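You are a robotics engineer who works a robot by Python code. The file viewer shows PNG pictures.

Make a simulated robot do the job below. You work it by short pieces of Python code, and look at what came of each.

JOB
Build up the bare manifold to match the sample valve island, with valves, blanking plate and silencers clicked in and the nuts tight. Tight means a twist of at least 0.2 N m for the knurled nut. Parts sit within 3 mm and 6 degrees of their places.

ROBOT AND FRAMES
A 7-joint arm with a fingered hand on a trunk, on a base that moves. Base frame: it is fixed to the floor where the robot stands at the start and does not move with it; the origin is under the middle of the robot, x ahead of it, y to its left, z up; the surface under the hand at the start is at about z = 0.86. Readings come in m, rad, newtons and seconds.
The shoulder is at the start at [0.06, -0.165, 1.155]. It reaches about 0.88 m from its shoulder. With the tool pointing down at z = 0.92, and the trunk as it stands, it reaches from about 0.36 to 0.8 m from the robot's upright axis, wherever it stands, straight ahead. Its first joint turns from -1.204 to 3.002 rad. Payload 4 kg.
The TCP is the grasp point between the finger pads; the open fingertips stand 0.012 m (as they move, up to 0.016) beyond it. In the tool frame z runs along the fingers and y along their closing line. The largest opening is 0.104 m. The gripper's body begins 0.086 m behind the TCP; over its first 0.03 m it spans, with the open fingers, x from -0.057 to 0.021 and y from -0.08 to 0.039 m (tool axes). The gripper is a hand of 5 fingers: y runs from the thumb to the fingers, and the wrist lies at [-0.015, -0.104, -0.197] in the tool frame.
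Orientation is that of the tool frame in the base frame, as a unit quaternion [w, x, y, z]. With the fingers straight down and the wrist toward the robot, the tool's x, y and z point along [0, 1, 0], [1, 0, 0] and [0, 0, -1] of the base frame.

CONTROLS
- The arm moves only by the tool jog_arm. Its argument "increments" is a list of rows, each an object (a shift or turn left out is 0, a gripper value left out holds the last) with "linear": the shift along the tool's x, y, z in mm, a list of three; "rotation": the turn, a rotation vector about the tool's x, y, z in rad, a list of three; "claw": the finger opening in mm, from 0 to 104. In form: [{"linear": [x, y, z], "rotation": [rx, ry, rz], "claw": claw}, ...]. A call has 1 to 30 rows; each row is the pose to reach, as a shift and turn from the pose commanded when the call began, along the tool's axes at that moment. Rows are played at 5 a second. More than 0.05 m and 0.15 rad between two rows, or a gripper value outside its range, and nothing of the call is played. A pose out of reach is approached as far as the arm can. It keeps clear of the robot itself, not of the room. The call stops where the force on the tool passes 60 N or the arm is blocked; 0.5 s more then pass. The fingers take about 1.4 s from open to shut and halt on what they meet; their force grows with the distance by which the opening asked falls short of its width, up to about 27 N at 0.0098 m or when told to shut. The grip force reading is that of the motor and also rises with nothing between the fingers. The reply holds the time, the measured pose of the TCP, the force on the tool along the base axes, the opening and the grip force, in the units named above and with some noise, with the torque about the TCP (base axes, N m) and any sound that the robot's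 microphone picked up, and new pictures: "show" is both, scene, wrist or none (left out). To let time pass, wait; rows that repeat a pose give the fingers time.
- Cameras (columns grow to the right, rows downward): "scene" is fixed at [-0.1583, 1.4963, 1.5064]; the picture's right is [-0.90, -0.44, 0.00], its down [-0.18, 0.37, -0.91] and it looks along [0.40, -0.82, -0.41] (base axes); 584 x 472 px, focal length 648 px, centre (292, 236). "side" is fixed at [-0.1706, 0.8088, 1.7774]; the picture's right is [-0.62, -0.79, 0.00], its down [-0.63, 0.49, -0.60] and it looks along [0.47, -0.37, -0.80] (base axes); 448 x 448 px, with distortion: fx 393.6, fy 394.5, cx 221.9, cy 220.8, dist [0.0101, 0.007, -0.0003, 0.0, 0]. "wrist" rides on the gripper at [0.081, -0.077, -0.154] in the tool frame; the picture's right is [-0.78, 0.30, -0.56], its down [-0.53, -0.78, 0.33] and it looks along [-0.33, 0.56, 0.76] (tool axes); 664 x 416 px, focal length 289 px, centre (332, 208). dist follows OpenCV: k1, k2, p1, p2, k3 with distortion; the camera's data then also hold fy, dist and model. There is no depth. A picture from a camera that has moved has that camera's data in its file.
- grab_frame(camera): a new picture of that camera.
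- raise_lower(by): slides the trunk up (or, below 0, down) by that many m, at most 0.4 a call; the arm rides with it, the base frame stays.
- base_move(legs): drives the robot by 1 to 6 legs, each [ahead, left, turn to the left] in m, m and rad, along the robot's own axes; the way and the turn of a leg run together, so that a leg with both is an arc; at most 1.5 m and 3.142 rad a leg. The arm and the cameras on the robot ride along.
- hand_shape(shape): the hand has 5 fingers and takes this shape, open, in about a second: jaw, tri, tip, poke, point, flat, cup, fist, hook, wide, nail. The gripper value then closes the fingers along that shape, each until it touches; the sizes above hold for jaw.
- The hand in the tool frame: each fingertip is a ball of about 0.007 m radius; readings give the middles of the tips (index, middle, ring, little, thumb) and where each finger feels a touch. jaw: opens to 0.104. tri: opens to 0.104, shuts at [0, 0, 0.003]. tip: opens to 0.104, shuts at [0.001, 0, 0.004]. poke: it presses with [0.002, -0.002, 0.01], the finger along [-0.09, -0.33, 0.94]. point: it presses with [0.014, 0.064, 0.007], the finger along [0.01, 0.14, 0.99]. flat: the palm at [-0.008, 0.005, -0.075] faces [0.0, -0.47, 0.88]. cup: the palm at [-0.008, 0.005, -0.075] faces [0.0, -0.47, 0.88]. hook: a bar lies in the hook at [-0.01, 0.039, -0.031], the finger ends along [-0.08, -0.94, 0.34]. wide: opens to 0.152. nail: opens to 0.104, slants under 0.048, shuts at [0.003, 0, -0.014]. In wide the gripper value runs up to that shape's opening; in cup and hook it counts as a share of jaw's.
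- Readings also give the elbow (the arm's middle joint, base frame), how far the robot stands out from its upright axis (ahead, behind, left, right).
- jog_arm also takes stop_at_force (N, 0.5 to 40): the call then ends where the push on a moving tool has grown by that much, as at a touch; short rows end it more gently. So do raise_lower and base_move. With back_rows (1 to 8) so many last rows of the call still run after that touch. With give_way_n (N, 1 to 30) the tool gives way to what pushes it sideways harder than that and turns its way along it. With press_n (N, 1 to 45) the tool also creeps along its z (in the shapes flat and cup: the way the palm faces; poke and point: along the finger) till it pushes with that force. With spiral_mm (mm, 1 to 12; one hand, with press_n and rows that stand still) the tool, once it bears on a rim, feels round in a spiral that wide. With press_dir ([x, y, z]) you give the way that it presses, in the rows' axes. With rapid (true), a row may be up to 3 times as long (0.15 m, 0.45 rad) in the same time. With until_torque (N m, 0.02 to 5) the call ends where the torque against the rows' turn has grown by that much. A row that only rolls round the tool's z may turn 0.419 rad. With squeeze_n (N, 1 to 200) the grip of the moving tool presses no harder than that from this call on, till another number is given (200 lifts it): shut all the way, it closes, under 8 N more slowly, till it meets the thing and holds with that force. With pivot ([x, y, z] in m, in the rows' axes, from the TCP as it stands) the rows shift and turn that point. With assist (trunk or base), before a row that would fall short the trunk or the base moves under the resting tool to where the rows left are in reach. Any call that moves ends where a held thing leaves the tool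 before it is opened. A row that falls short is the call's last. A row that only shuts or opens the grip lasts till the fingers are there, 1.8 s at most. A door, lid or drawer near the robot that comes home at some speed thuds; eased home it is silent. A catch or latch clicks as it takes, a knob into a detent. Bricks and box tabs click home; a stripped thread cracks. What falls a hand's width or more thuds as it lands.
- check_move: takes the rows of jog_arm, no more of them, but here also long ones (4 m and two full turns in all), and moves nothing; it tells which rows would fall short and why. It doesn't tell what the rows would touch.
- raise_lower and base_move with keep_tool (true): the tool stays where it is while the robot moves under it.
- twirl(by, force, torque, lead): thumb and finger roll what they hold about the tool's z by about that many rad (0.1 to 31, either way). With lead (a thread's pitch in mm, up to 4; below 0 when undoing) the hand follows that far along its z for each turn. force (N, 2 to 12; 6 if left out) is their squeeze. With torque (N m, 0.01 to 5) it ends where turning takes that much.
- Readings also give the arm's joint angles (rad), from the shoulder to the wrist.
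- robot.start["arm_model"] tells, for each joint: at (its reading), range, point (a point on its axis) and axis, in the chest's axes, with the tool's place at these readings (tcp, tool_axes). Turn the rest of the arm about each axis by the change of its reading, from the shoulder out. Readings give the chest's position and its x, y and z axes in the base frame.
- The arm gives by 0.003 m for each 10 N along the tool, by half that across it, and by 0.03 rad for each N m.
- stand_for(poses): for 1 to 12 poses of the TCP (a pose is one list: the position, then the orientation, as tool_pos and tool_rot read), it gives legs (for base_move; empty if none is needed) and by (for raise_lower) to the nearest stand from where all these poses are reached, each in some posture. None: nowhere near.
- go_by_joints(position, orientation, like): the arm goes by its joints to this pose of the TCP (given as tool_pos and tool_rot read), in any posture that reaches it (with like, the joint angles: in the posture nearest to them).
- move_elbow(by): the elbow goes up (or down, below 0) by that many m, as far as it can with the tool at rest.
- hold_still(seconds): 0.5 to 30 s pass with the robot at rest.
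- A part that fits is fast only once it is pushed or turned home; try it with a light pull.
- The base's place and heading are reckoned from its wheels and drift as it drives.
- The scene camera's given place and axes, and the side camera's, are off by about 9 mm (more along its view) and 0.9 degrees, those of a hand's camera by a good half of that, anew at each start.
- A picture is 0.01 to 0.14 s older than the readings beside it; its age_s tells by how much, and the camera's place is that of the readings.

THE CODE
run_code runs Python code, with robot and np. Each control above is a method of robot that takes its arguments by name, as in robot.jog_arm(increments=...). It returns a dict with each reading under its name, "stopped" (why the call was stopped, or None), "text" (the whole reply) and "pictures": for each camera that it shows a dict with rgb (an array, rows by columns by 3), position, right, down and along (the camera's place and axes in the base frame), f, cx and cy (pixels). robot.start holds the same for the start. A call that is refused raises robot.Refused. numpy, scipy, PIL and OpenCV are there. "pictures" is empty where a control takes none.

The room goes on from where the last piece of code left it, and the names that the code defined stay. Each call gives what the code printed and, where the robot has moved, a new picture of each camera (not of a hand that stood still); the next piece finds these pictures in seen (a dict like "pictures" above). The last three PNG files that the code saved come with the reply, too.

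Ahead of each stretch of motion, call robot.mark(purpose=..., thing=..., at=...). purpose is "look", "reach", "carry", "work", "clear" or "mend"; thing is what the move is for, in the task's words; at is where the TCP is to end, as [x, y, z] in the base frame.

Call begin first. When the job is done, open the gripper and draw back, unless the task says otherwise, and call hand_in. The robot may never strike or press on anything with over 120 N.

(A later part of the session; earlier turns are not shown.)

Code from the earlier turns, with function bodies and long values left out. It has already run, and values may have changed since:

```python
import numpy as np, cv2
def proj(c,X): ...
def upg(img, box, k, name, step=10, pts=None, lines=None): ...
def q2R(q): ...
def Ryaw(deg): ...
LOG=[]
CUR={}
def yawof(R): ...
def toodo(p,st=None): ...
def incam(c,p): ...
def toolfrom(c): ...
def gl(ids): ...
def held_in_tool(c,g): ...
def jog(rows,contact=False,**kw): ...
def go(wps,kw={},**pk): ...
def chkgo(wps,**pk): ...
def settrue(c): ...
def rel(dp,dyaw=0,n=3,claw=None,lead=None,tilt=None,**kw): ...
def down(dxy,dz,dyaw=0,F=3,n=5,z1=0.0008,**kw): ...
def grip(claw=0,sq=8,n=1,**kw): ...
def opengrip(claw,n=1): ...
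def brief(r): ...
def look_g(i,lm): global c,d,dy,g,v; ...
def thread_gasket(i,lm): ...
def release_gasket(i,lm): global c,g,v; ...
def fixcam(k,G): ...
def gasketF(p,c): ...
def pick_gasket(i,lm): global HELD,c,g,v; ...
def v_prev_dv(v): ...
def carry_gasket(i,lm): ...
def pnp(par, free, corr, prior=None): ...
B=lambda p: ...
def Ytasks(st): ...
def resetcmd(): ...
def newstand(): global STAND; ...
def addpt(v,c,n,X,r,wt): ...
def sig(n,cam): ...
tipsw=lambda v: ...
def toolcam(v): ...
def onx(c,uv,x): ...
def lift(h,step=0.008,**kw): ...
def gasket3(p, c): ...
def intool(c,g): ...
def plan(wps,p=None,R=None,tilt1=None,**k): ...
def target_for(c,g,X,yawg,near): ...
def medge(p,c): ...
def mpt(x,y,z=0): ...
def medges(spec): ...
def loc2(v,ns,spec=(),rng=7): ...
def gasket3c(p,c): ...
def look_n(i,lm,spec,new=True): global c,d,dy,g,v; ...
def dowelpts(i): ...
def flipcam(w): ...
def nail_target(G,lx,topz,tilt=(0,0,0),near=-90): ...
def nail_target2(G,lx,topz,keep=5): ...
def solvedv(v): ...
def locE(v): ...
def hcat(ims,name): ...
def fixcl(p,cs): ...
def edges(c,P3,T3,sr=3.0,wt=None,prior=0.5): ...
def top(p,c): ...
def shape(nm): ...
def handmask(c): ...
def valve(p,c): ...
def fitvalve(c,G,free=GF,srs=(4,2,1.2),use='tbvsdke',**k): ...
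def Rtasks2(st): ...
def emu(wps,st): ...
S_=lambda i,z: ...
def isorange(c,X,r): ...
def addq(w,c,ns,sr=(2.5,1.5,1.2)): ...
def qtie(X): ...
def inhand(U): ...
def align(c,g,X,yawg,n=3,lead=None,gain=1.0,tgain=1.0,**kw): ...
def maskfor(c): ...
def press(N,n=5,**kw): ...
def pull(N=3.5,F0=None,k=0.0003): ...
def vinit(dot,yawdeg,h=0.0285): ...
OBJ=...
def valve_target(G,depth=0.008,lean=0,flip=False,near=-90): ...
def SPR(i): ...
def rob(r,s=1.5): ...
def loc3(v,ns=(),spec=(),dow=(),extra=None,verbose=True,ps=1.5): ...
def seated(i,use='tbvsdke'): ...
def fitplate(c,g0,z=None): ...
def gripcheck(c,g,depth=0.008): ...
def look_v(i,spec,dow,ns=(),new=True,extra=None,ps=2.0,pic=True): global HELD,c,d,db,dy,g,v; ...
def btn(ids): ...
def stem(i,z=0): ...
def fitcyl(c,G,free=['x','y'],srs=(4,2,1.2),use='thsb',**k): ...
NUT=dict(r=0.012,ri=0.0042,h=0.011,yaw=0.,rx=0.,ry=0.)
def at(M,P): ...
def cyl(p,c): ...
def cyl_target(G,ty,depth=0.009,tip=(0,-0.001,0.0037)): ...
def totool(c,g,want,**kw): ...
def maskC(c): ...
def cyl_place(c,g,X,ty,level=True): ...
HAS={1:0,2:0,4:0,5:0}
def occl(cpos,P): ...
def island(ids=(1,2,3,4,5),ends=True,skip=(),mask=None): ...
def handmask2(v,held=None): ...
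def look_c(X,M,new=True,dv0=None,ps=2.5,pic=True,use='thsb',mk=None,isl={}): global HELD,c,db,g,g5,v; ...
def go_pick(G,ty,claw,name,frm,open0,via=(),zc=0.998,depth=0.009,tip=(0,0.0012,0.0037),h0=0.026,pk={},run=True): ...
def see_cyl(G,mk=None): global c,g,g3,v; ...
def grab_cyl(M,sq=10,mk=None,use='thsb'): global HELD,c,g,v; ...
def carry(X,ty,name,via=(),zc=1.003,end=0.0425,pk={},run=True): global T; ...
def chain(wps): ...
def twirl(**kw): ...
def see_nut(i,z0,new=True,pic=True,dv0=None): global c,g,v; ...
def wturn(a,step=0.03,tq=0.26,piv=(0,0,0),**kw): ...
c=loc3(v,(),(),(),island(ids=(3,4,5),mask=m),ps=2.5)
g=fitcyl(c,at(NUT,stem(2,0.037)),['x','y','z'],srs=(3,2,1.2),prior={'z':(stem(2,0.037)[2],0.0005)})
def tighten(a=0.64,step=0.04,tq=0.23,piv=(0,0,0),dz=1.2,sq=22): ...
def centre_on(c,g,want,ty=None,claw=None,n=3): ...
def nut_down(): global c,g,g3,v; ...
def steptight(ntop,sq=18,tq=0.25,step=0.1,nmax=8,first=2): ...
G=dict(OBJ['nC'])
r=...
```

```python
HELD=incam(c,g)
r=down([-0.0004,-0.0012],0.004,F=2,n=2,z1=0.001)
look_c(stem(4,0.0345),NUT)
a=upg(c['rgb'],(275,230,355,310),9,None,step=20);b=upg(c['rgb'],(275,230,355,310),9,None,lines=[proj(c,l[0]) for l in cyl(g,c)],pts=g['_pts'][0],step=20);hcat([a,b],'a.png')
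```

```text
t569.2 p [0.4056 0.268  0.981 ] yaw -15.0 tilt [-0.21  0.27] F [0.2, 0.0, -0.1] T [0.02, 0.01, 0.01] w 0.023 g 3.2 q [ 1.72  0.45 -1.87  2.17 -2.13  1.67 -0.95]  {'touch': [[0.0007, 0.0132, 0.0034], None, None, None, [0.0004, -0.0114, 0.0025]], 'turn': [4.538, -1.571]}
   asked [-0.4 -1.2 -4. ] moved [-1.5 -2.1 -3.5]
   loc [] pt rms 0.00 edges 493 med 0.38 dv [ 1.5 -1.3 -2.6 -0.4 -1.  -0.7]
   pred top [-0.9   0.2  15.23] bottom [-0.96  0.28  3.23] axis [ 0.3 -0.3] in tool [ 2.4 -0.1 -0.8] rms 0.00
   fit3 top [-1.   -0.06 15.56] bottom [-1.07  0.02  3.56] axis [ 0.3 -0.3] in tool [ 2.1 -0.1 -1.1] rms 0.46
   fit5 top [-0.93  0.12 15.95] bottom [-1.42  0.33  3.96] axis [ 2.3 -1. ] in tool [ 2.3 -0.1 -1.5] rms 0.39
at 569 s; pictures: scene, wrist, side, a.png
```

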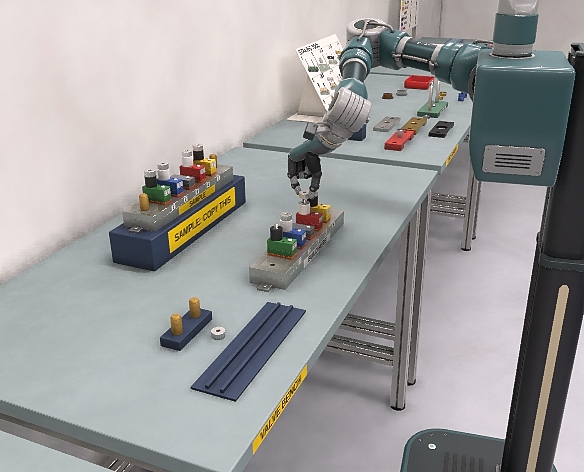

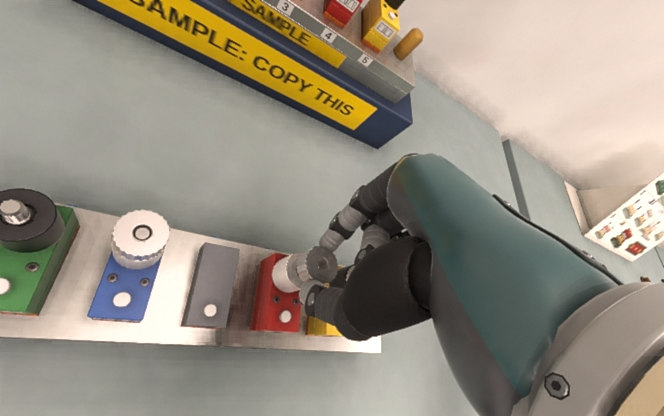

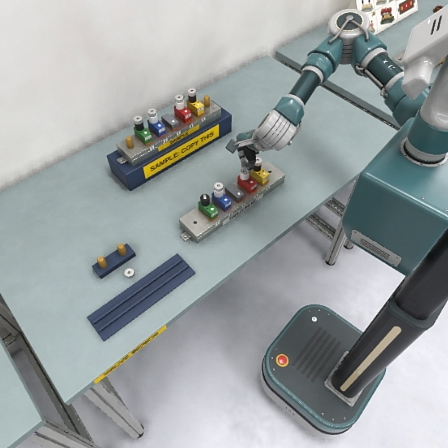

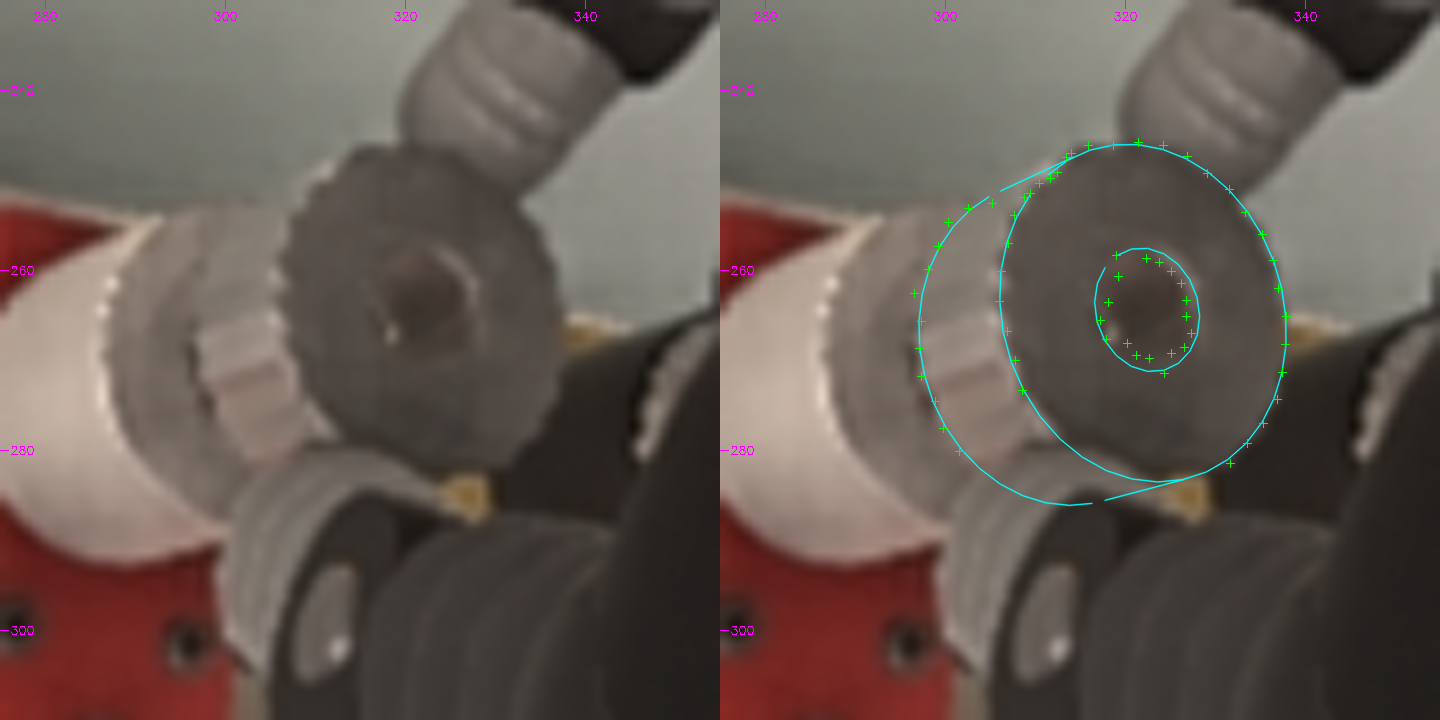

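```python
import inspect
r=down([0.0006,0],0.014,F=2,n=9,z1=0.0014)
look_c(stem(4,0.0345),NUT)
```

```text
t571.5 p [0.4059 0.268  0.972 ] yaw -15.0 tilt [-0.21  0.27] F [0.0, -0.4, 0.5] T [-0.01, 0.04, 0.02] w 0.0231 g 3.3 q [ 1.7   0.45 -1.89  2.17 -2.15  1.66 -0.94] STOP:stopped in row 9: the force on the tool changed by as much as was asked; the commanded pose now lies on the row's line, as far along as the tool got {'touch': [[0.0022, 0.0131, 0.004], None, None, None, [0.0019, -0.0126, 0.0028]], 'turn': [4.538, -1.396]}
   asked [  0.6   0.  -14. ] moved [ 0.3  0.  -9. ]
   loc [] pt rms 0.00 edges 454 med 0.43 dv [-0.3 -0.2 -1.7  0.4 -0.3  0.4]
   pred top [-0.59 -0.25  6.34] bottom [-0.64 -0.2  -5.66] axis [ 0.2 -0.2] in tool [ 2.4 -0.1 -0.8] rms 0.00
   fit3 top [ 0.16 -0.14  6.37] bottom [ 0.11 -0.09 -5.63] axis [ 0.2 -0.2] in tool [ 2.7  0.6 -0.8] rms 0.50
   fit5 top [ 0.05 -0.08  6.55] bottom [ 0.03  0.29 -5.44] axis [ 0.1 -1.8] in tool [ 2.7  0.5 -1. ] rms 0.44
at 572 s; pictures: scene, wrist, side, a.png
```

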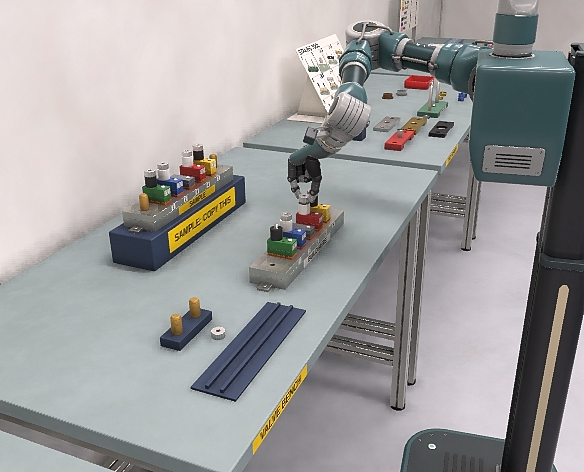

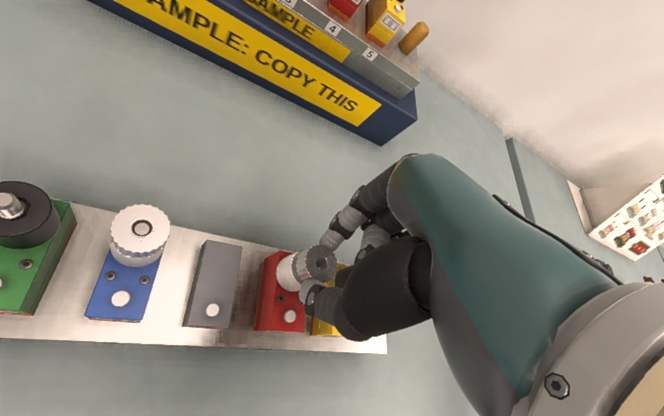

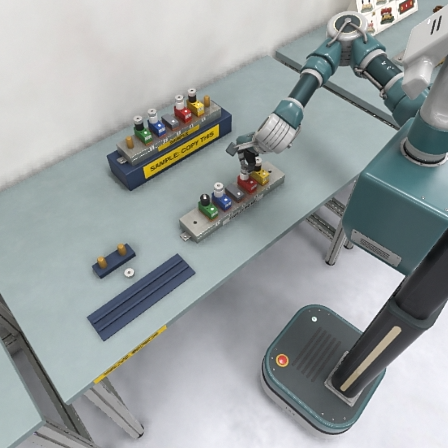

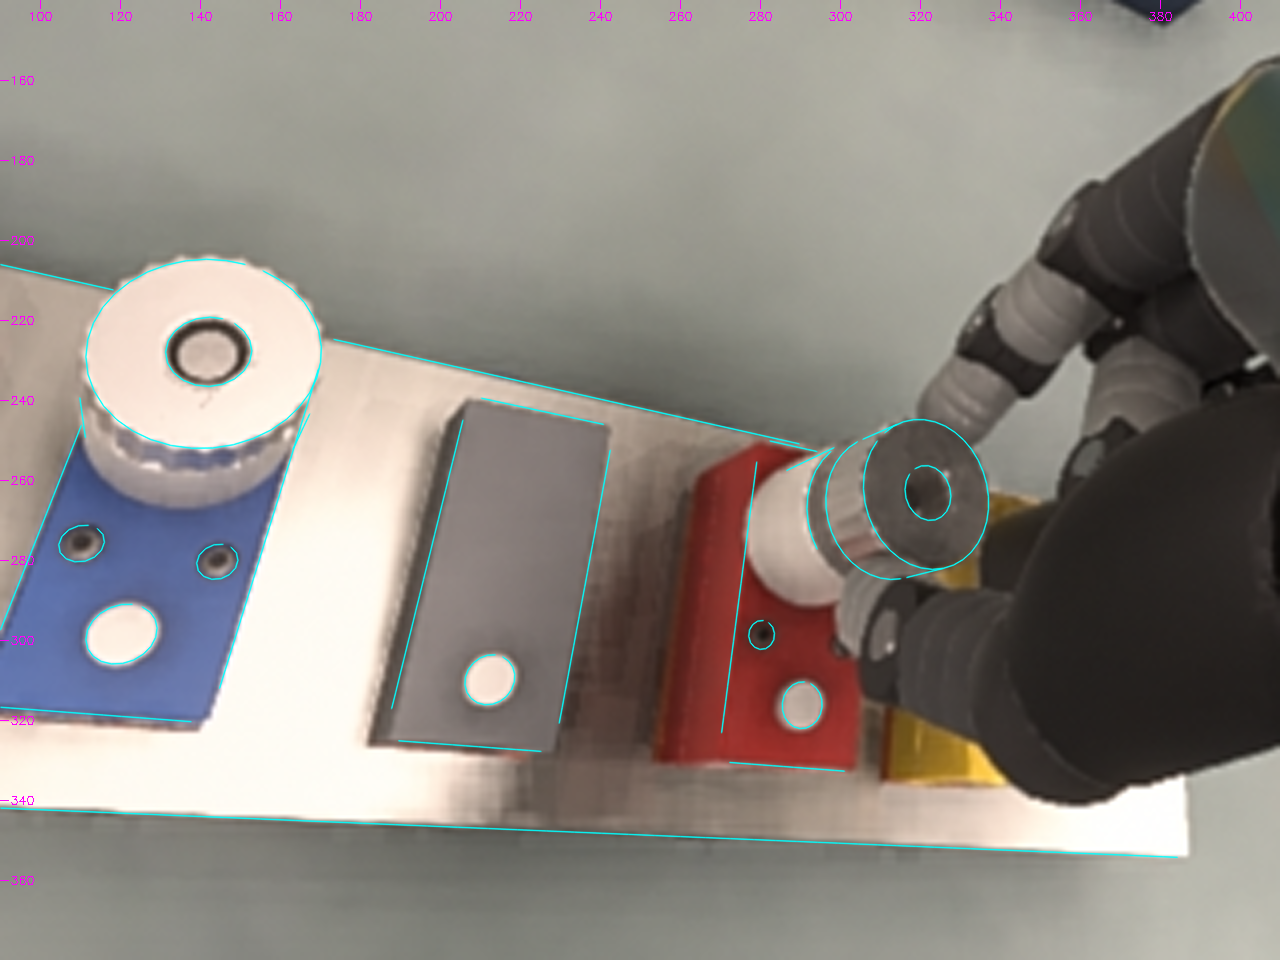

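```python
HAS[4]=2
robot.mark(purpose="work",thing="knurled nut on the red valve (station 4)",at=[float(x) for x in CUR['p']-[0,0,0.005]])
r=twirl(by=6.0,force=6,lead=2.2)
see_nut(4,0.0395)
print(CUR['fingertips'])
```

```text
t590.1 p [0.4057 0.2681 0.9701] yaw -15.0 tilt [-0.23  0.11] F [-0.2, 0.4, 0.2] T [0.01, 0.05, 0.0] w 0.0302 g 0.0 q [ 1.7   0.45 -1.89  2.17 -2.15  1.66 -0.94]  {'fingers rolled': 5.986, 'strokes': 9}
    ['fingertips: [[0.006, 0.021, 0.0038], [-0.0074, -0.0027, -0.0472], [-0.0245, -0.0058, -0.055], [-0.0366, -0.0073, -0.0612], [-0.0059, -0.0209, 0.0033]]', 'fingers rolled: 5.986', 'strokes: 9']
   loc [] pt rms 0.00 edges 428 med 0.43 dv [-0.4 -0.1 -2.8 -0.7 -0.4  0.4]
   nut top above valve 39.22 (rms 0.53) free [ 0.14 -0.04 39.16] in tool [ 2.5  0.3 -1.3]
[[0.006, 0.021, 0.0038], [-0.0074, -0.0027, -0.0472], [-0.0245, -0.0058, -0.055], [-0.0366, -0.0073, -0.0612], [-0.0059, -0.0209, 0.0033]]
at 590 s; pictures: scene, wrist, side, a.png
```

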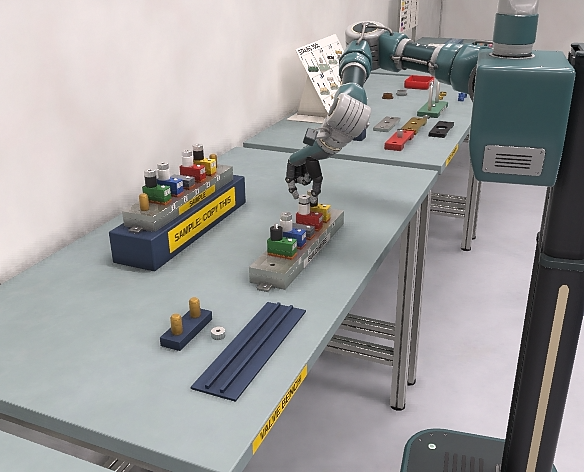

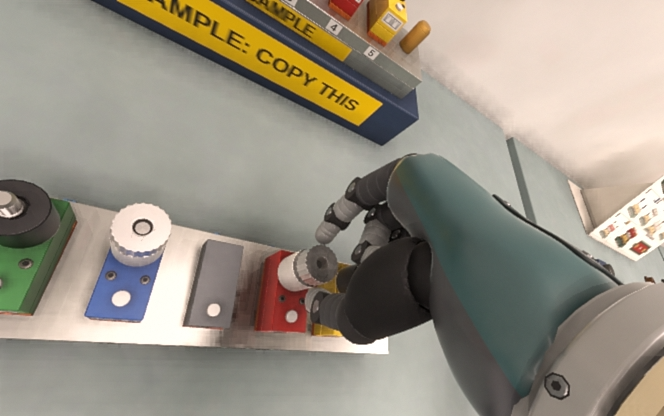

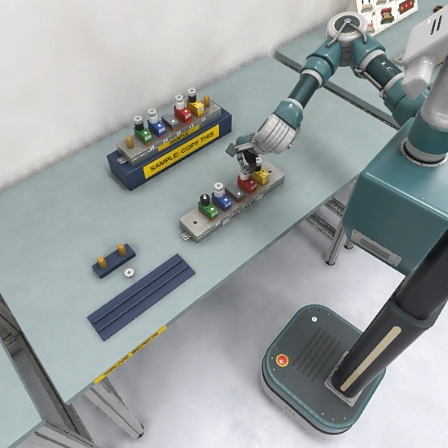

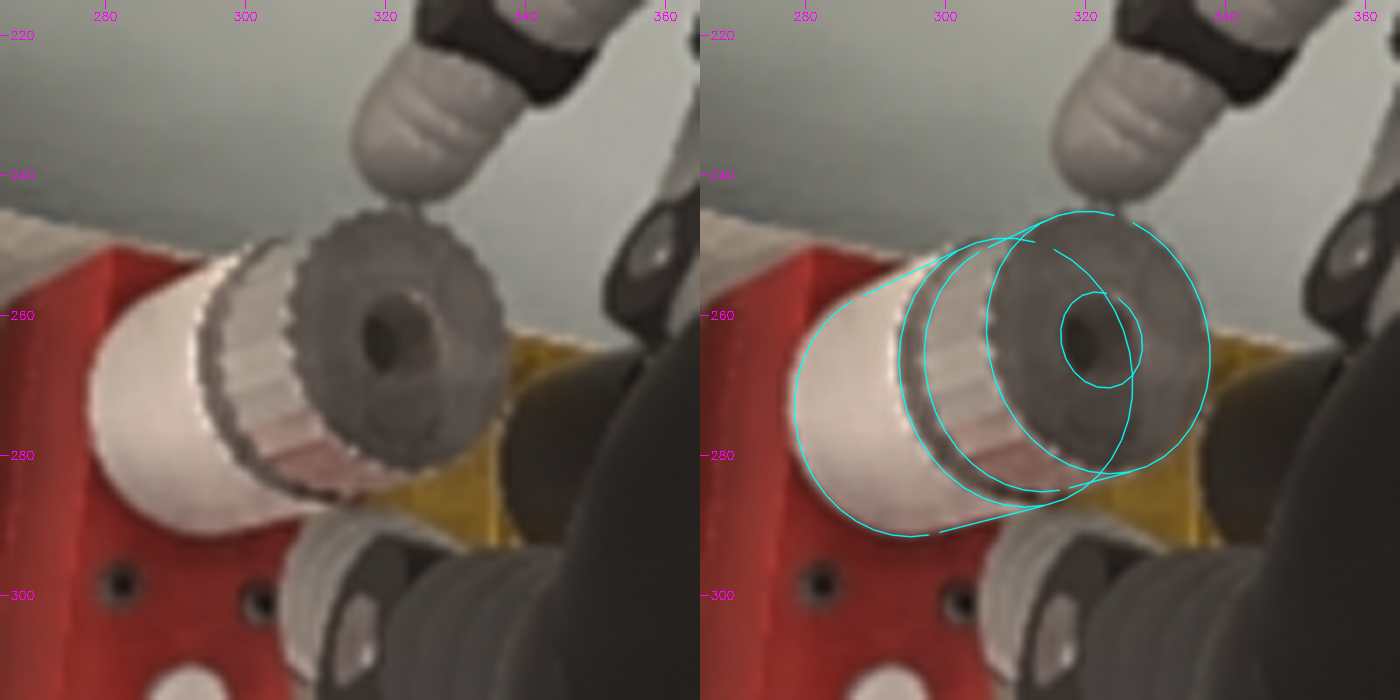

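```python
o=intool(c,g)[0]
dp=CUR['R']@np.array([o[0]-0.0002,0,0])*0.8
r=rel(dp,n=2)
r=twirl(by=12.0,force=6,lead=1.5)
see_nut(4,0.0365)
print(CUR['fingertips'])
```

```text
t590.9 p [0.4064 0.2691 0.9698] yaw -15.0 tilt [-0.21  0.27] F [-0.2, 0.1, 0.0] T [0.03, 0.01, 0.01] w 0.0294 g 0.0 q [ 1.7   0.45 -1.89  2.16 -2.15  1.66 -0.94]  {'turn': [4.538, -1.396]}
   asked [0.5 1.7 0. ] moved [ 0.7  1.  -0.3]
t627.4 p [0.4066 0.2703 0.9672] yaw -15.0 tilt [-0.23  0.11] F [0.6, -0.7, -0.6] T [-0.02, 0.0, 0.01] w 0.0242 g 0.0 q [ 1.7   0.44 -1.9   2.16 -2.16  1.66 -0.94]  {'mean force': [1.3, 0.04, 0.15], 'fingers rolled': 11.99, 'strokes': 17}
    ['mean force: [1.3, 0.04, 0.15]', 'fingertips: [[0.0067, 0.0186, 0.0058], [-0.0092, -0.0033, -0.052], [-0.0252, -0.0066, -0.0586], [-0.036, -0.0071, -0.0649], [-0.0071, -0.021, 0.0034]]', 'fingers rolled: 11.99', 'strokes: 17']
   loc [] pt rms 0.00 edges 427 med 0.41 dv [ 0.3  0.8 -1.5 -0.5  0.1  0.9]
   nut top above valve 36.14 (rms 0.41) free [ 0.06  0.01 36.11] in tool [ 1.1  0.2 -1. ]
[[0.0067, 0.0186, 0.0058], [-0.0092, -0.0033, -0.052], [-0.0252, -0.0066, -0.0586], [-0.036, -0.0071, -0.0649], [-0.0071, -0.021, 0.0034]]
at 627 s; pictures: scene, wrist, side, a.png
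```

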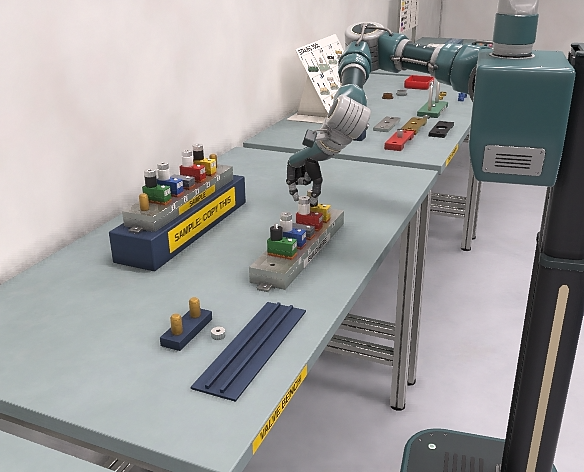

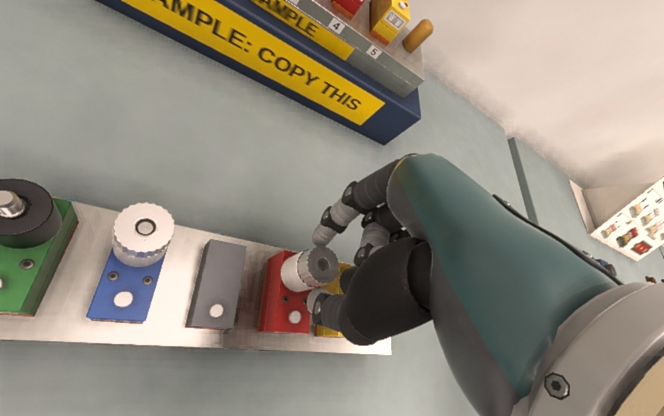

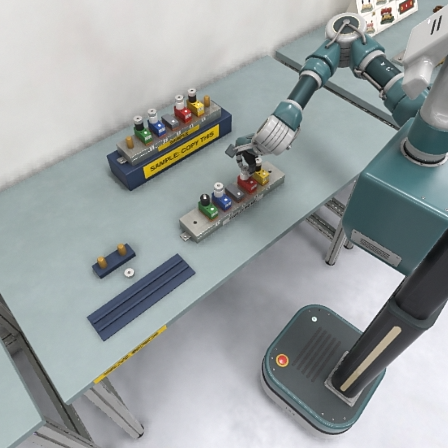

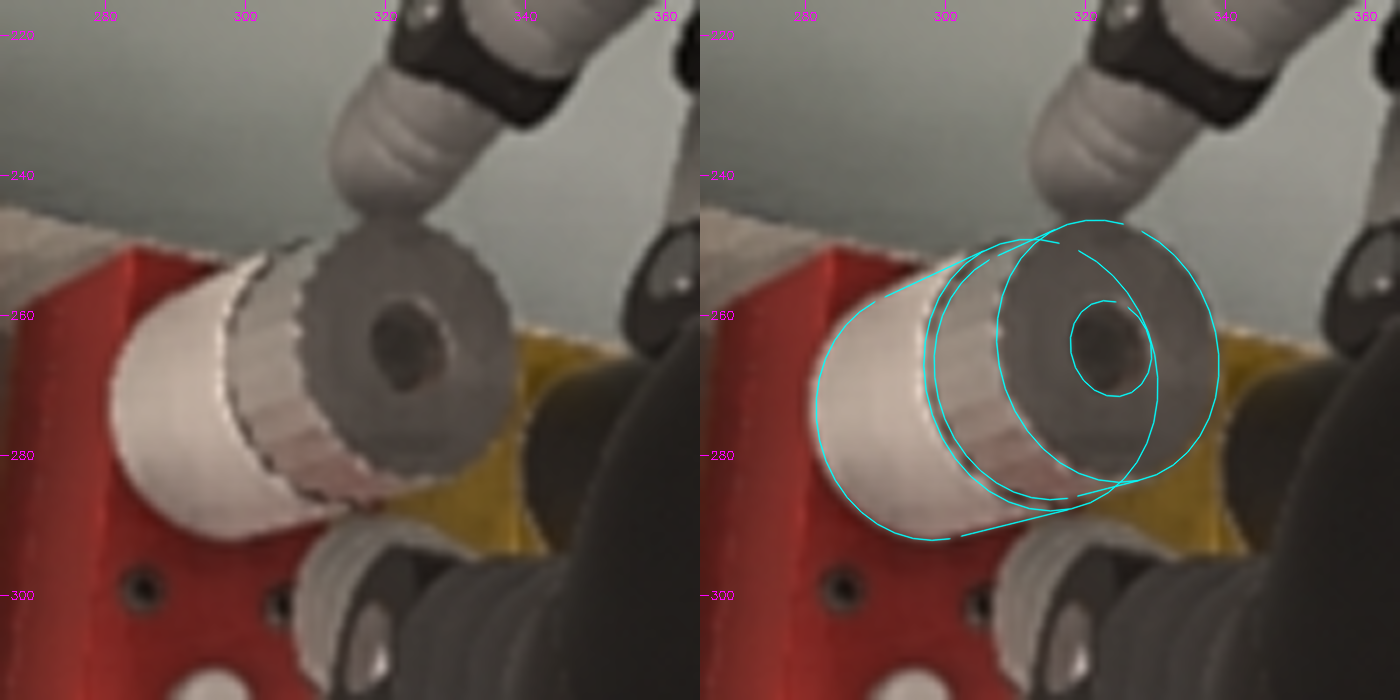

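```python
r=twirl(by=2.5,force=6,lead=1.0)
print(r['text'])
see_nut(4,0.036)
```

```text
t652.2 p [0.4081 0.2685 0.9657] yaw -15.1 tilt [-0.23  0.11] F [-0.7, 0.2, 0.8] T [0.01, -0.01, -0.02] w 0.027 g 0.1 q [ 1.69  0.45 -1.89  2.16 -2.16  1.66 -0.95]  {'mean force': [0.24, 0.09, -0.01], 'fingers rolled': 2.496, 'strokes': 4}
    ['mean force: [0.24, 0.09, -0.01]', 'fingertips: [[-0.0002, 0.0206, 0.0042], [-0.0092, -0.0043, -0.0479], [-0.0247, -0.0074, -0.0559], [-0.0358, -0.0077, -0.0618], [0.0002, -0.0213, 0.0022]]', 'fingers rolled: 2.496', 'strokes: 4']
time: 652.2
tool_pos: [0.4081, 0.2685, 0.9657]
tool_rot: [-0.002, 0.794, 0.608, -0.001]
force: [-0.7, 0.2, 0.8]
mean force: [0.24, 0.09, -0.01]
ft_torque: [0.01, -0.01, -0.02]
width: 0.027
grasp_force: 0.1
shape: tip
fingertips: [[-0.0002, 0.0206, 0.0042], [-0.0092, -0.0043, -0.0479], [-0.0247, -0.0074, -0.0559], [-0.0358, -0.0077, -0.0618], [0.0002, -0.0213, 0.0022]]
joint angles: [1.689, 0.449, -1.892, 2.157, -2.164, 1.658, -0.946]
elbow: [0.3756, -0.0163, 1.2557]
trunk travel left (down, up): [-0.719, 0.191]
robot x, y, heading: [-0.0472, 0.2052, 0.179]
stands out: [0.503, 0.24, 0.24, 0.366]
chest position: [-0.0406, 0.2057, 1.225]
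chest axes: [[0.984, 0.1779, -0.0025], [-0.1779, 0.984, 0.0016], [0.0028, -0.0012, 1.0]]
fingers rolled: 2.496
strokes: 4
   loc [] pt rms 0.00 edges 429 med 0.41 dv [ 0.3  0.9 -1.9  0.8 -0.   1.8]
   nut top above valve 35.66 (rms 0.63) free [ 0.34 -0.32 35.19] in tool [ 1.1 -1.6 -1.3]
at 652 s; pictures: scene, wrist, side, a.png
```

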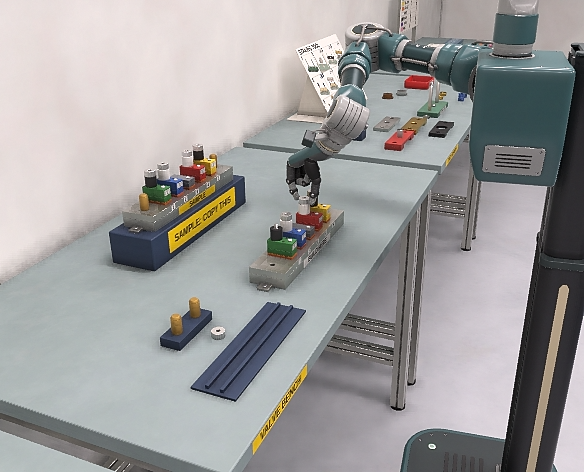

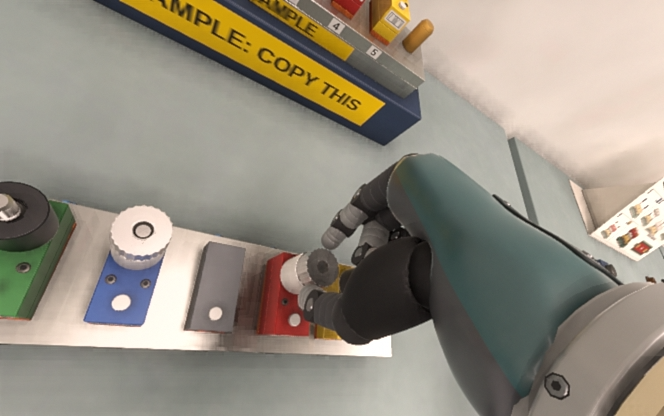

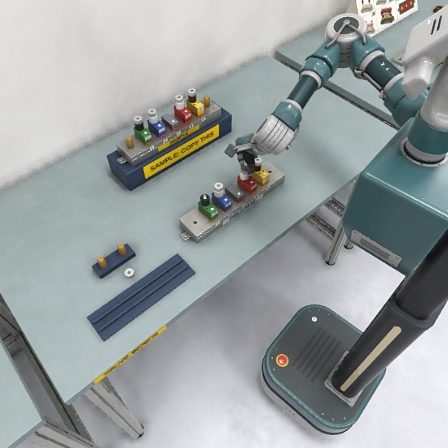

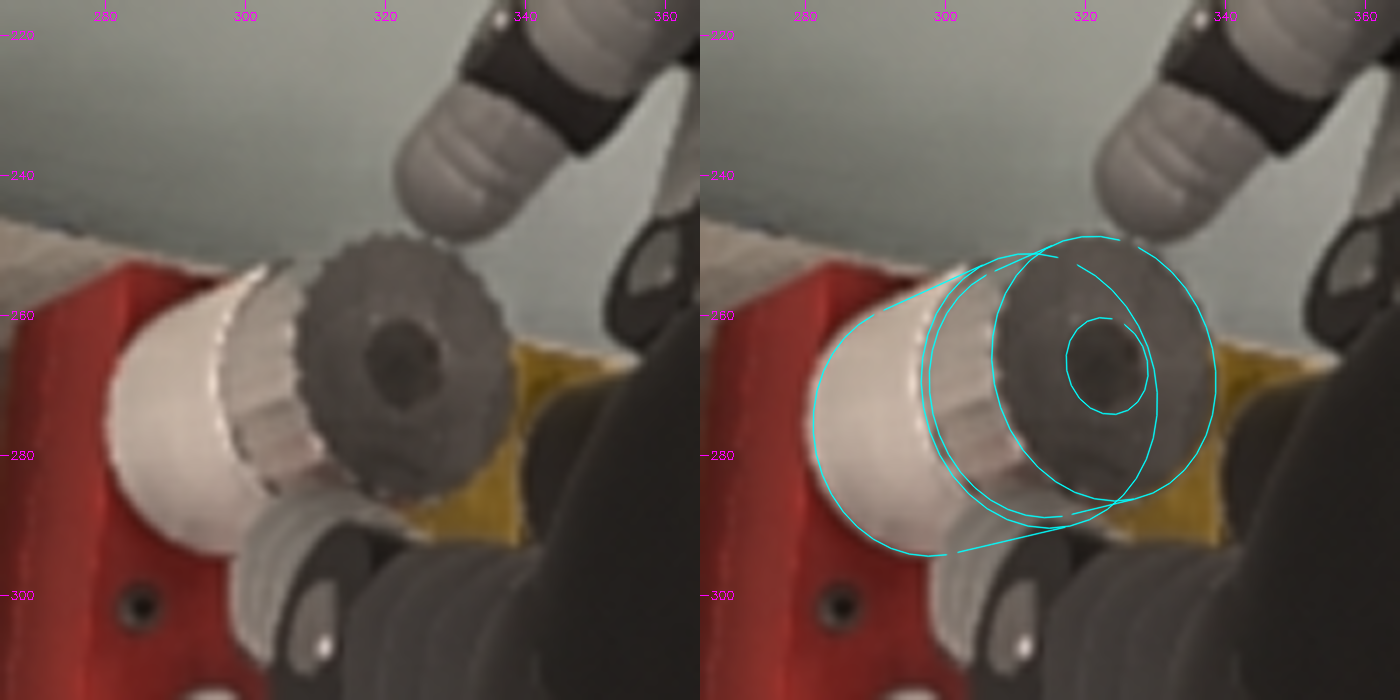

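```python
for L in LOG:
    if L.get('shape')=='tri' and 'fingertips' in L and L['time']>330:
        print(round(L['time'],1),L['width'],L['grasp_force'],np.round(np.array(L['fingertips'])*1000,1).tolist(), round(yawof(q2R(L['tool_rot']))))
print([np.round(stem(i,0.036),4) for i in (1,2,4,5)])
```

```text
[array([0.4003, 0.4156, 0.966 ]), array([0.4024, 0.3656, 0.966 ]), array([0.4065, 0.2657, 0.966 ]), array([0.4085, 0.2157, 0.966 ])]
at 652 s; pictures: none, as the robot has not moved
```

```python
print(len(LOG),LOG[-1].keys())
import collections
print(collections.Counter(L.get('shape') for L in LOG))
for L in LOG:
    if L.get('shape') in('tri',) and 'fingertips' in L:
        print(round(L['time'],1),L['width'],L['grasp_force'],np.round(np.array(L['fingertips'])*1000,1).tolist(), round(yawof(q2R(L['tool_rot']))))
```

```text
14 0.1 [[8.7, 43.7, 3.3], [-8.8, 43.5, 4.0], [-24.5, -7.4, -54.1], [-36.3, -7.8, -61.8], [-0.3, -43.9, 2.5]] -90
139.4 0.0507 19.8 [[9.7, 32.1, 3.5], [-8.4, 32.7, 3.6], [-25.5, -7.3, -57.8], [-36.3, -8.1, -62.7], [0.5, -34.8, 3.0]] -90
141.9 0.0485 19.4 [[9.1, 30.7, 4.2], [-8.4, 32.7, 3.6], [-24.7, -6.9, -60.0], [-35.8, -6.2, -66.2], [-0.2, -33.2, 3.2]] -90
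146.3 0.0462 19.5 [[7.8, 31.3, 4.3], [-7.6, 32.4, 3.7], [-25.4, -4.7, -65.0], [-36.8, -4.8, -70.6], [-0.2, -33.2, 3.2]] -177
147.1 0.0462 20.5 [[7.8, 31.3, 4.3], [-7.6, 32.4, 3.7], [-25.4, -4.7, -65.0], [-36.8, -4.8, -70.6], [-0.2, -33.2, 3.2]] -177
149.0 0.0462 20.0 [[7.8, 31.3, 4.3], [-7.6, 32.4, 3.7], [-25.4, -4.7, -65.0], [-36.8, -4.8, -70.6], [-0.2, -33.2, 3.2]] -177
150.0 0.0462 20.4 [[7.8, 31.3, 4.3], [-7.6, 32.4, 3.7], [-25.4, -4.7, -65.0], [-36.8, -4.8, -70.6], [-0.2, -33.2, 3.2]] -177
151.4 0.046 20.0 [[9.0, 31.3, 4.0], [-8.7, 31.0, 4.3], [-25.4, -4.7, -65.0], [-36.8, -4.8, -70.6], [-0.2, -33.2, 3.2]] -177
152.3 0.046 20.3 [[9.0, 31.3, 4.0], [-8.7, 31.0, 4.3], [-25.4, -4.7, -65.0], [-36.8, -4.8, -70.6], [-0.2, -33.2, 3.2]] -177
153.2 0.0459 20.1 [[9.0, 31.3, 4.0], [-8.7, 31.0, 4.3], [-25.4, -4.7, -65.0], [-36.8, -4.8, -70.6], [-0.2, -33.2, 3.2]] -177
156.0 0.0726 0.0 [[9.3, 43.4, 4.5], [-9.2, 42.7, 4.0], [-24.5, -6.9, -56.8], [-36.7, -8.1, -65.0], [-0.1, -43.8, 2.6]] -177
160.3 0.0739 0.2 [[9.3, 43.4, 4.5], [-9.2, 42.7, 4.0], [-24.9, -6.9, -55.8], [-36.1, -7.9, -62.1], [0.0, -44.5, 3.2]] -105
161.8 0.0688 0.1 [[9.1, 41.0, 3.9], [-9.4, 41.7, 4.2], [-24.9, -6.9, -55.8], [-36.1, -8.8, -61.0], [-0.2, -42.6, 3.4]] -106
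163.3 0.0481 20.5 [[9.0, 31.0, 4.0], [-9.2, 30.5, 3.7], [-24.5, -7.0, -60.2], [-36.0, -7.8, -66.0], [0.0, -34.5, 3.2]] -106
167.7 0.0473 20.1 [[8.8, 29.5, 4.1], [-9.2, 30.5, 3.7], [-24.9, -5.7, -66.1], [-37.2, -5.7, -70.8], [-0.2, -34.8, 3.0]] 3
168.8 0.0473 20.1 [[8.8, 29.5, 4.1], [-9.2, 30.5, 3.7], [-24.9, -5.7, -66.1], [-37.2, -5.7, -70.8], [-0.2, -34.8, 3.0]] 3
170.7 0.047 19.9 [[10.1, 31.3, 3.7], [-9.2, 30.5, 3.7], [-24.8, -3.5, -64.8], [-36.8, -5.1, -70.6], [1.0, -33.7, 3.2]] 3
171.6 0.0472 20.6 [[9.3, 29.8, 3.3], [-9.1, 29.8, 2.7], [-24.8, -3.5, -64.8], [-36.8, -5.1, -70.6], [0.1, -35.5, 3.5]] 3
172.5 0.0462 19.8 [[9.4, 29.9, 3.3], [-8.5, 29.8, 4.1], [-24.8, -3.5, -64.8], [-36.8, -5.1, -70.6], [0.9, -35.4, 3.4]] 3
175.9 0.0714 0.1 [[8.8, 44.0, 3.8], [-8.5, 42.7, 3.4], [-24.8, -7.3, -55.2], [-35.8, -8.2, -61.8], [0.5, -43.3, 3.4]] 3
180.9 0.0731 0.1 [[8.8, 44.2, 4.0], [-8.4, 44.1, 4.2], [-24.8, -7.3, -55.2], [-35.8, -8.2, -61.8], [-0.2, -45.1, 2.3]] -15
182.4 0.0689 0.1 [[9.2, 41.6, 3.4], [-9.6, 40.5, 3.6], [-24.8, -7.3, -55.2], [-36.3, -8.2, -61.6], [-0.6, -42.6, 3.1]] -14
184.1 0.048 20.3 [[9.3, 29.2, 4.0], [-8.8, 29.4, 3.7], [-24.8, -7.7, -60.8], [-36.2, -7.2, -67.1], [0.3, -35.8, 3.0]] -14
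189.6 0.0461 20.3 [[9.3, 29.2, 4.0], [-8.8, 29.4, 3.7], [-25.1, -5.6, -65.9], [-37.0, -5.0, -71.0], [0.3, -35.8, 3.0]] -178
191.1 0.0464 20.0 [[9.3, 29.2, 4.0], [-8.8, 29.4, 3.7], [-25.1, -5.6, -65.9], [-37.0, -5.0, -71.0], [0.3, -35.8, 3.0]] -177
193.2 0.0463 19.7 [[8.4, 29.6, 4.4], [-7.9, 29.8, 4.0], [-25.7, -4.0, -65.6], [-37.0, -5.0, -71.0], [0.3, -35.8, 3.0]] -178
194.2 0.0466 19.2 [[8.4, 29.6, 4.4], [-7.3, 29.9, 3.3], [-25.7, -4.0, -65.6], [-37.0, -5.0, -71.0], [0.3, -35.8, 3.0]] -177
195.1 0.0465 19.7 [[8.4, 29.6, 4.4], [-8.4, 29.7, 3.8], [-25.7, -4.0, -65.6], [-37.0, -5.0, -71.0], [0.3, -35.8, 3.0]] -177
197.4 0.0735 0.1 [[9.2, 43.3, 4.6], [-9.1, 43.4, 3.6], [-25.1, -6.2, -58.5], [-36.6, -8.2, -64.6], [-0.1, -44.4, 2.5]] -177
202.9 0.075 0.0 [[9.8, 43.8, 4.3], [-9.0, 44.5, 3.9], [-25.3, -7.2, -55.1], [-35.6, -9.3, -60.6], [0.1, -45.2, 2.8]] -51
204.2 0.0697 0.0 [[9.2, 40.7, 3.9], [-8.5, 41.5, 3.6], [-25.3, -7.2, -55.1], [-35.5, -8.5, -62.3], [0.9, -42.3, 3.0]] -52
205.7 0.051 20.7 [[9.2, 31.2, 3.9], [-8.2, 30.6, 4.4], [-24.8, -7.3, -56.7], [-36.5, -7.7, -63.8], [0.0, -35.4, 2.9]] -52
212.2 0.0477 19.9 [[7.7, 29.8, 3.3], [-8.7, 29.5, 3.6], [-24.8, -3.8, -66.4], [-36.3, -4.5, -71.6], [-1.3, -35.4, 3.5]] -178
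213.0 0.0477 20.2 [[7.7, 29.8, 3.3], [-8.7, 29.5, 3.6], [-24.8, -3.8, -66.4], [-36.3, -4.5, -71.6], [-1.3, -35.4, 3.5]] -178
215.0 0.0452 20.1 [[9.3, 29.1, 3.7], [-7.7, 29.8, 4.0], [-24.8, -3.8, -66.4], [-36.3, -4.5, -71.6], [-0.3, -34.7, 2.8]] -178
216.0 0.0456 20.0 [[8.9, 28.4, 3.8], [-8.4, 29.5, 2.5], [-24.8, -3.8, -66.4], [-36.3, -4.5, -71.6], [-0.3, -34.7, 2.8]] -178
216.9 0.0451 20.0 [[9.9, 29.9, 3.4], [-8.1, 30.8, 4.3], [-24.8, -3.8, -66.4], [-36.3, -4.5, -71.6], [-0.3, -34.7, 2.8]] -178
218.6 0.0728 0.1 [[9.0, 42.3, 4.3], [-8.1, 43.5, 4.1], [-24.3, -6.7, -56.0], [-36.2, -8.5, -63.1], [-0.9, -43.7, 3.1]] -178
221.5 0.0434 0.1 [[9.0, 29.1, 4.5], [-8.4, 28.9, 3.7], [-25.1, -7.2, -55.2], [-36.4, -8.0, -62.0], [-0.2, -28.7, 2.6]] 122
222.8 0.0376 0.2 [[9.2, 26.3, 3.0], [-9.5, 26.0, 4.4], [-25.1, -7.2, -55.2], [-36.4, -8.0, -62.0], [-0.5, -27.0, 3.4]] 122
224.5 0.0196 10.0 [[8.7, 16.9, 3.6], [-8.6, 16.6, 3.8], [-24.6, -7.1, -60.9], [-35.9, -8.1, -67.7], [0.2, -15.5, 2.2]] 122
227.0 0.0191 10.1 [[8.7, 16.9, 3.6], [-8.6, 16.6, 3.8], [-24.9, -5.5, -64.6], [-37.0, -6.0, -70.1], [1.6, -15.8, 2.7]] 160
228.5 0.0191 10.1 [[8.7, 16.9, 3.6], [-8.6, 16.6, 3.8], [-24.9, -5.5, -64.6], [-37.0, -6.0, -70.1], [1.6, -15.8, 2.7]] 160
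230.9 0.0195 10.1 [[8.7, 16.9, 3.6], [-8.6, 16.6, 3.8], [-24.9, -5.5, -64.6], [-37.0, -6.0, -70.1], [1.1, -17.3, 3.2]] 160
232.4 0.0387 0.1 [[8.0, 25.5, 3.7], [-9.0, 25.9, 4.0], [-24.6, -6.7, -58.2], [-35.3, -8.5, -63.6], [0.3, -27.0, 3.0]] 160
235.9 0.0437 0.0 [[7.3, 28.7, 4.9], [-8.9, 29.2, 3.9], [-25.1, -6.8, -55.3], [-36.0, -8.9, -61.4], [-0.4, -30.7, 2.6]] 175
236.9 0.0403 0.2 [[7.8, 25.8, 3.5], [-9.0, 27.5, 3.9], [-25.1, -6.8, -55.3], [-37.2, -7.6, -61.3], [-0.2, -26.7, 2.4]] 175
238.6 0.0186 7.5 [[7.7, 15.2, 4.5], [-7.7, 13.5, 4.0], [-24.6, -6.7, -57.9], [-36.1, -7.4, -63.6], [-0.5, -19.1, 2.8]] 175
241.5 0.0185 6.5 [[7.7, 15.2, 4.5], [-9.1, 13.7, 4.0], [-25.0, -4.2, -66.5], [-37.0, -4.9, -71.0], [-0.5, -19.1, 2.8]] 175
243.0 0.0183 7.0 [[7.1, 13.8, 3.7], [-9.1, 13.7, 4.0], [-25.0, -4.2, -66.5], [-37.0, -4.9, -71.0], [-0.5, -19.1, 2.8]] 175
245.5 0.0189 9.8 [[7.9, 14.1, 2.5], [-9.1, 13.7, 4.0], [-25.0, -4.2, -66.5], [-37.0, -4.9, -71.0], [-0.5, -19.1, 2.8]] 175
247.2 0.0382 0.0 [[7.9, 26.3, 4.7], [-8.2, 26.0, 4.4], [-25.1, -6.8, -56.4], [-37.0, -7.9, -62.8], [0.5, -27.7, 2.9]] 175
251.6 0.0437 0.1 [[8.0, 28.5, 4.4], [-8.7, 28.5, 4.4], [-25.3, -6.8, -55.2], [-35.9, -8.7, -61.3], [0.0, -30.4, 2.1]] -100
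252.8 0.0401 0.0 [[7.7, 26.0, 4.1], [-8.7, 27.0, 3.4], [-25.3, -6.8, -55.2], [-37.1, -8.1, -61.8], [-0.6, -27.7, 3.0]] -100
254.5 0.0208 7.0 [[8.8, 15.8, 3.6], [-8.5, 15.4, 3.8], [-25.0, -7.6, -58.1], [-35.9, -7.6, -63.8], [-0.2, -19.3, 2.9]] -100
258.5 0.0183 10.3 [[8.9, 14.7, 4.4], [-8.8, 13.7, 3.9], [-24.9, -4.2, -64.9], [-36.9, -5.7, -69.8], [-0.7, -18.1, 3.6]] 177
261.2 0.0174 9.8 [[7.8, 15.3, 4.2], [-8.8, 13.7, 3.9], [-24.9, -4.2, -64.9], [-36.9, -5.7, -69.8], [-0.7, -18.1, 3.6]] 177
263.5 0.0384 0.0 [[8.4, 25.9, 3.3], [-8.9, 26.1, 4.1], [-24.7, -6.9, -54.2], [-36.3, -8.0, -62.8], [-0.3, -26.9, 2.2]] 177
267.9 0.0443 0.0 [[9.1, 29.6, 4.9], [-8.4, 30.5, 4.0], [-24.7, -6.9, -54.2], [-36.3, -8.0, -62.8], [0.2, -29.4, 2.6]] 152
269.1 0.0392 0.1 [[9.1, 27.6, 3.9], [-9.4, 27.0, 3.9], [-24.7, -6.9, -54.2], [-36.3, -8.0, -62.8], [-0.3, -26.7, 3.2]] 152
270.7 0.0185 10.1 [[9.0, 14.0, 3.8], [-9.1, 16.2, 2.6], [-25.2, -7.1, -59.5], [-35.8, -7.3, -64.9], [0.3, -17.1, 2.8]] 152
276.4 0.0177 9.7 [[9.0, 14.0, 3.8], [-7.4, 15.1, 4.3], [-25.0, -5.3, -64.4], [-37.5, -6.1, -71.0], [1.1, -17.4, 3.8]] 160
279.4 0.0175 10.0 [[9.0, 14.0, 3.8], [-8.3, 14.7, 2.6], [-25.0, -5.3, -64.4], [-37.5, -6.1, -71.0], [1.2, -18.9, 2.8]] 160
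281.1 0.0375 0.1 [[8.7, 25.2, 3.7], [-7.8, 26.4, 3.9], [-26.0, -5.2, -56.8], [-36.5, -8.4, -62.5], [0.4, -27.6, 3.0]] 160
282.4 0.0424 0.1 [[7.8, 28.4, 3.4], [-8.8, 28.3, 4.1], [-24.6, -6.9, -55.7], [-37.4, -8.1, -61.8], [-0.3, -29.8, 3.1]] 161
at 652 s; pictures: none, as the robot has not moved
```

```python
def tri_target(i,ty,zt=-0.0017,yt=0.0010):
    return toodo(stem(i,0.036))-Ryaw(ty)@np.array([0,yt,zt])
o=intool(c,g)[0];N4=CUR['p']+CUR['R']@o
print(N4,toodo(stem(4,0.036)))
robot.mark(purpose="reach",thing="knurled nut on the red valve (three-finger grip to tighten it)",at=[float(x) for x in N4])
resetcmd()
R=CUR['R']
rows=[{'linear':[0,0,0],'claw':38}]+[{'linear':[float(x) for x in R.T@[0,0,z]],'claw':cl} for z,cl in((4,40),(14,44),(26,52),(32,60))]
r=jog(rows)
r=shape('tri')
T=N4-Ryaw(-15)@np.array([0,0.0010,-0.0017])
r=go([(T+[0,0,0.03],-15,60),(T+[0,0,0.018],-15,42)])
print(CUR['fingertips'])
see_nut(4,0.036)
```

```text
[0.4068 0.27   0.967 ] [0.4069 0.2702 0.966 ]
t654.1 p [0.4094 0.2698 0.9974] yaw -15.1 tilt [-0.23  0.11] F [-0.3, 0.1, 0.1] T [0.03, -0.01, -0.02] w 0.0592 g 0.0 q [ 1.74  0.46 -1.84  2.17 -2.09  1.68 -0.98]  {'turn': [4.538, -1.571]}
t655.0 p [0.4095 0.2699 0.9973] yaw -15.1 tilt [-0.23  0.11] F [0.2, 0.0, -0.2] T [0.0, -0.01, 0.0] w 0.0935 g 0.0 q [ 1.74  0.46 -1.84  2.17 -2.09  1.68 -0.98]  
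   tips [[0.0076, 0.0581, 0.0028], [-0.0094, 0.0523, 0.0039], [-0.0253, -0.0067, -0.0547], [-0.0358, -0.0077, -0.0618], [-0.0003, -0.059, 0.0017]]
t656.2 p [0.4057 0.2718 0.9856] yaw -15.0 tilt [0.25 0.05] F [-0.4, 0.5, 1.0] T [-0.01, -0.01, 0.01] w 0.0504 g 0.0 q [ 1.72  0.44 -1.86  2.17 -2.13  1.68 -0.95]  {'turn': [4.538, -1.571]}
   err mm [-0.1  1.6  2.3]
[[0.009, 0.03, 0.0037], [-0.0087, 0.0335, 0.0041], [-0.0253, -0.0067, -0.0547], [-0.0358, -0.0077, -0.0618], [-0.0001, -0.0319, 0.0032]]
   loc [] pt rms 0.00 edges 472 med 0.40 dv [ 0.6 -0.1 -3.1  1.  -0.2  0.1]
   nut top above valve 35.68 (rms 0.60) free [-1.42  2.07 39.25] in tool [-0.3  0.6 16.5]
at 656 s; pictures: scene, wrist, side, a.png
```

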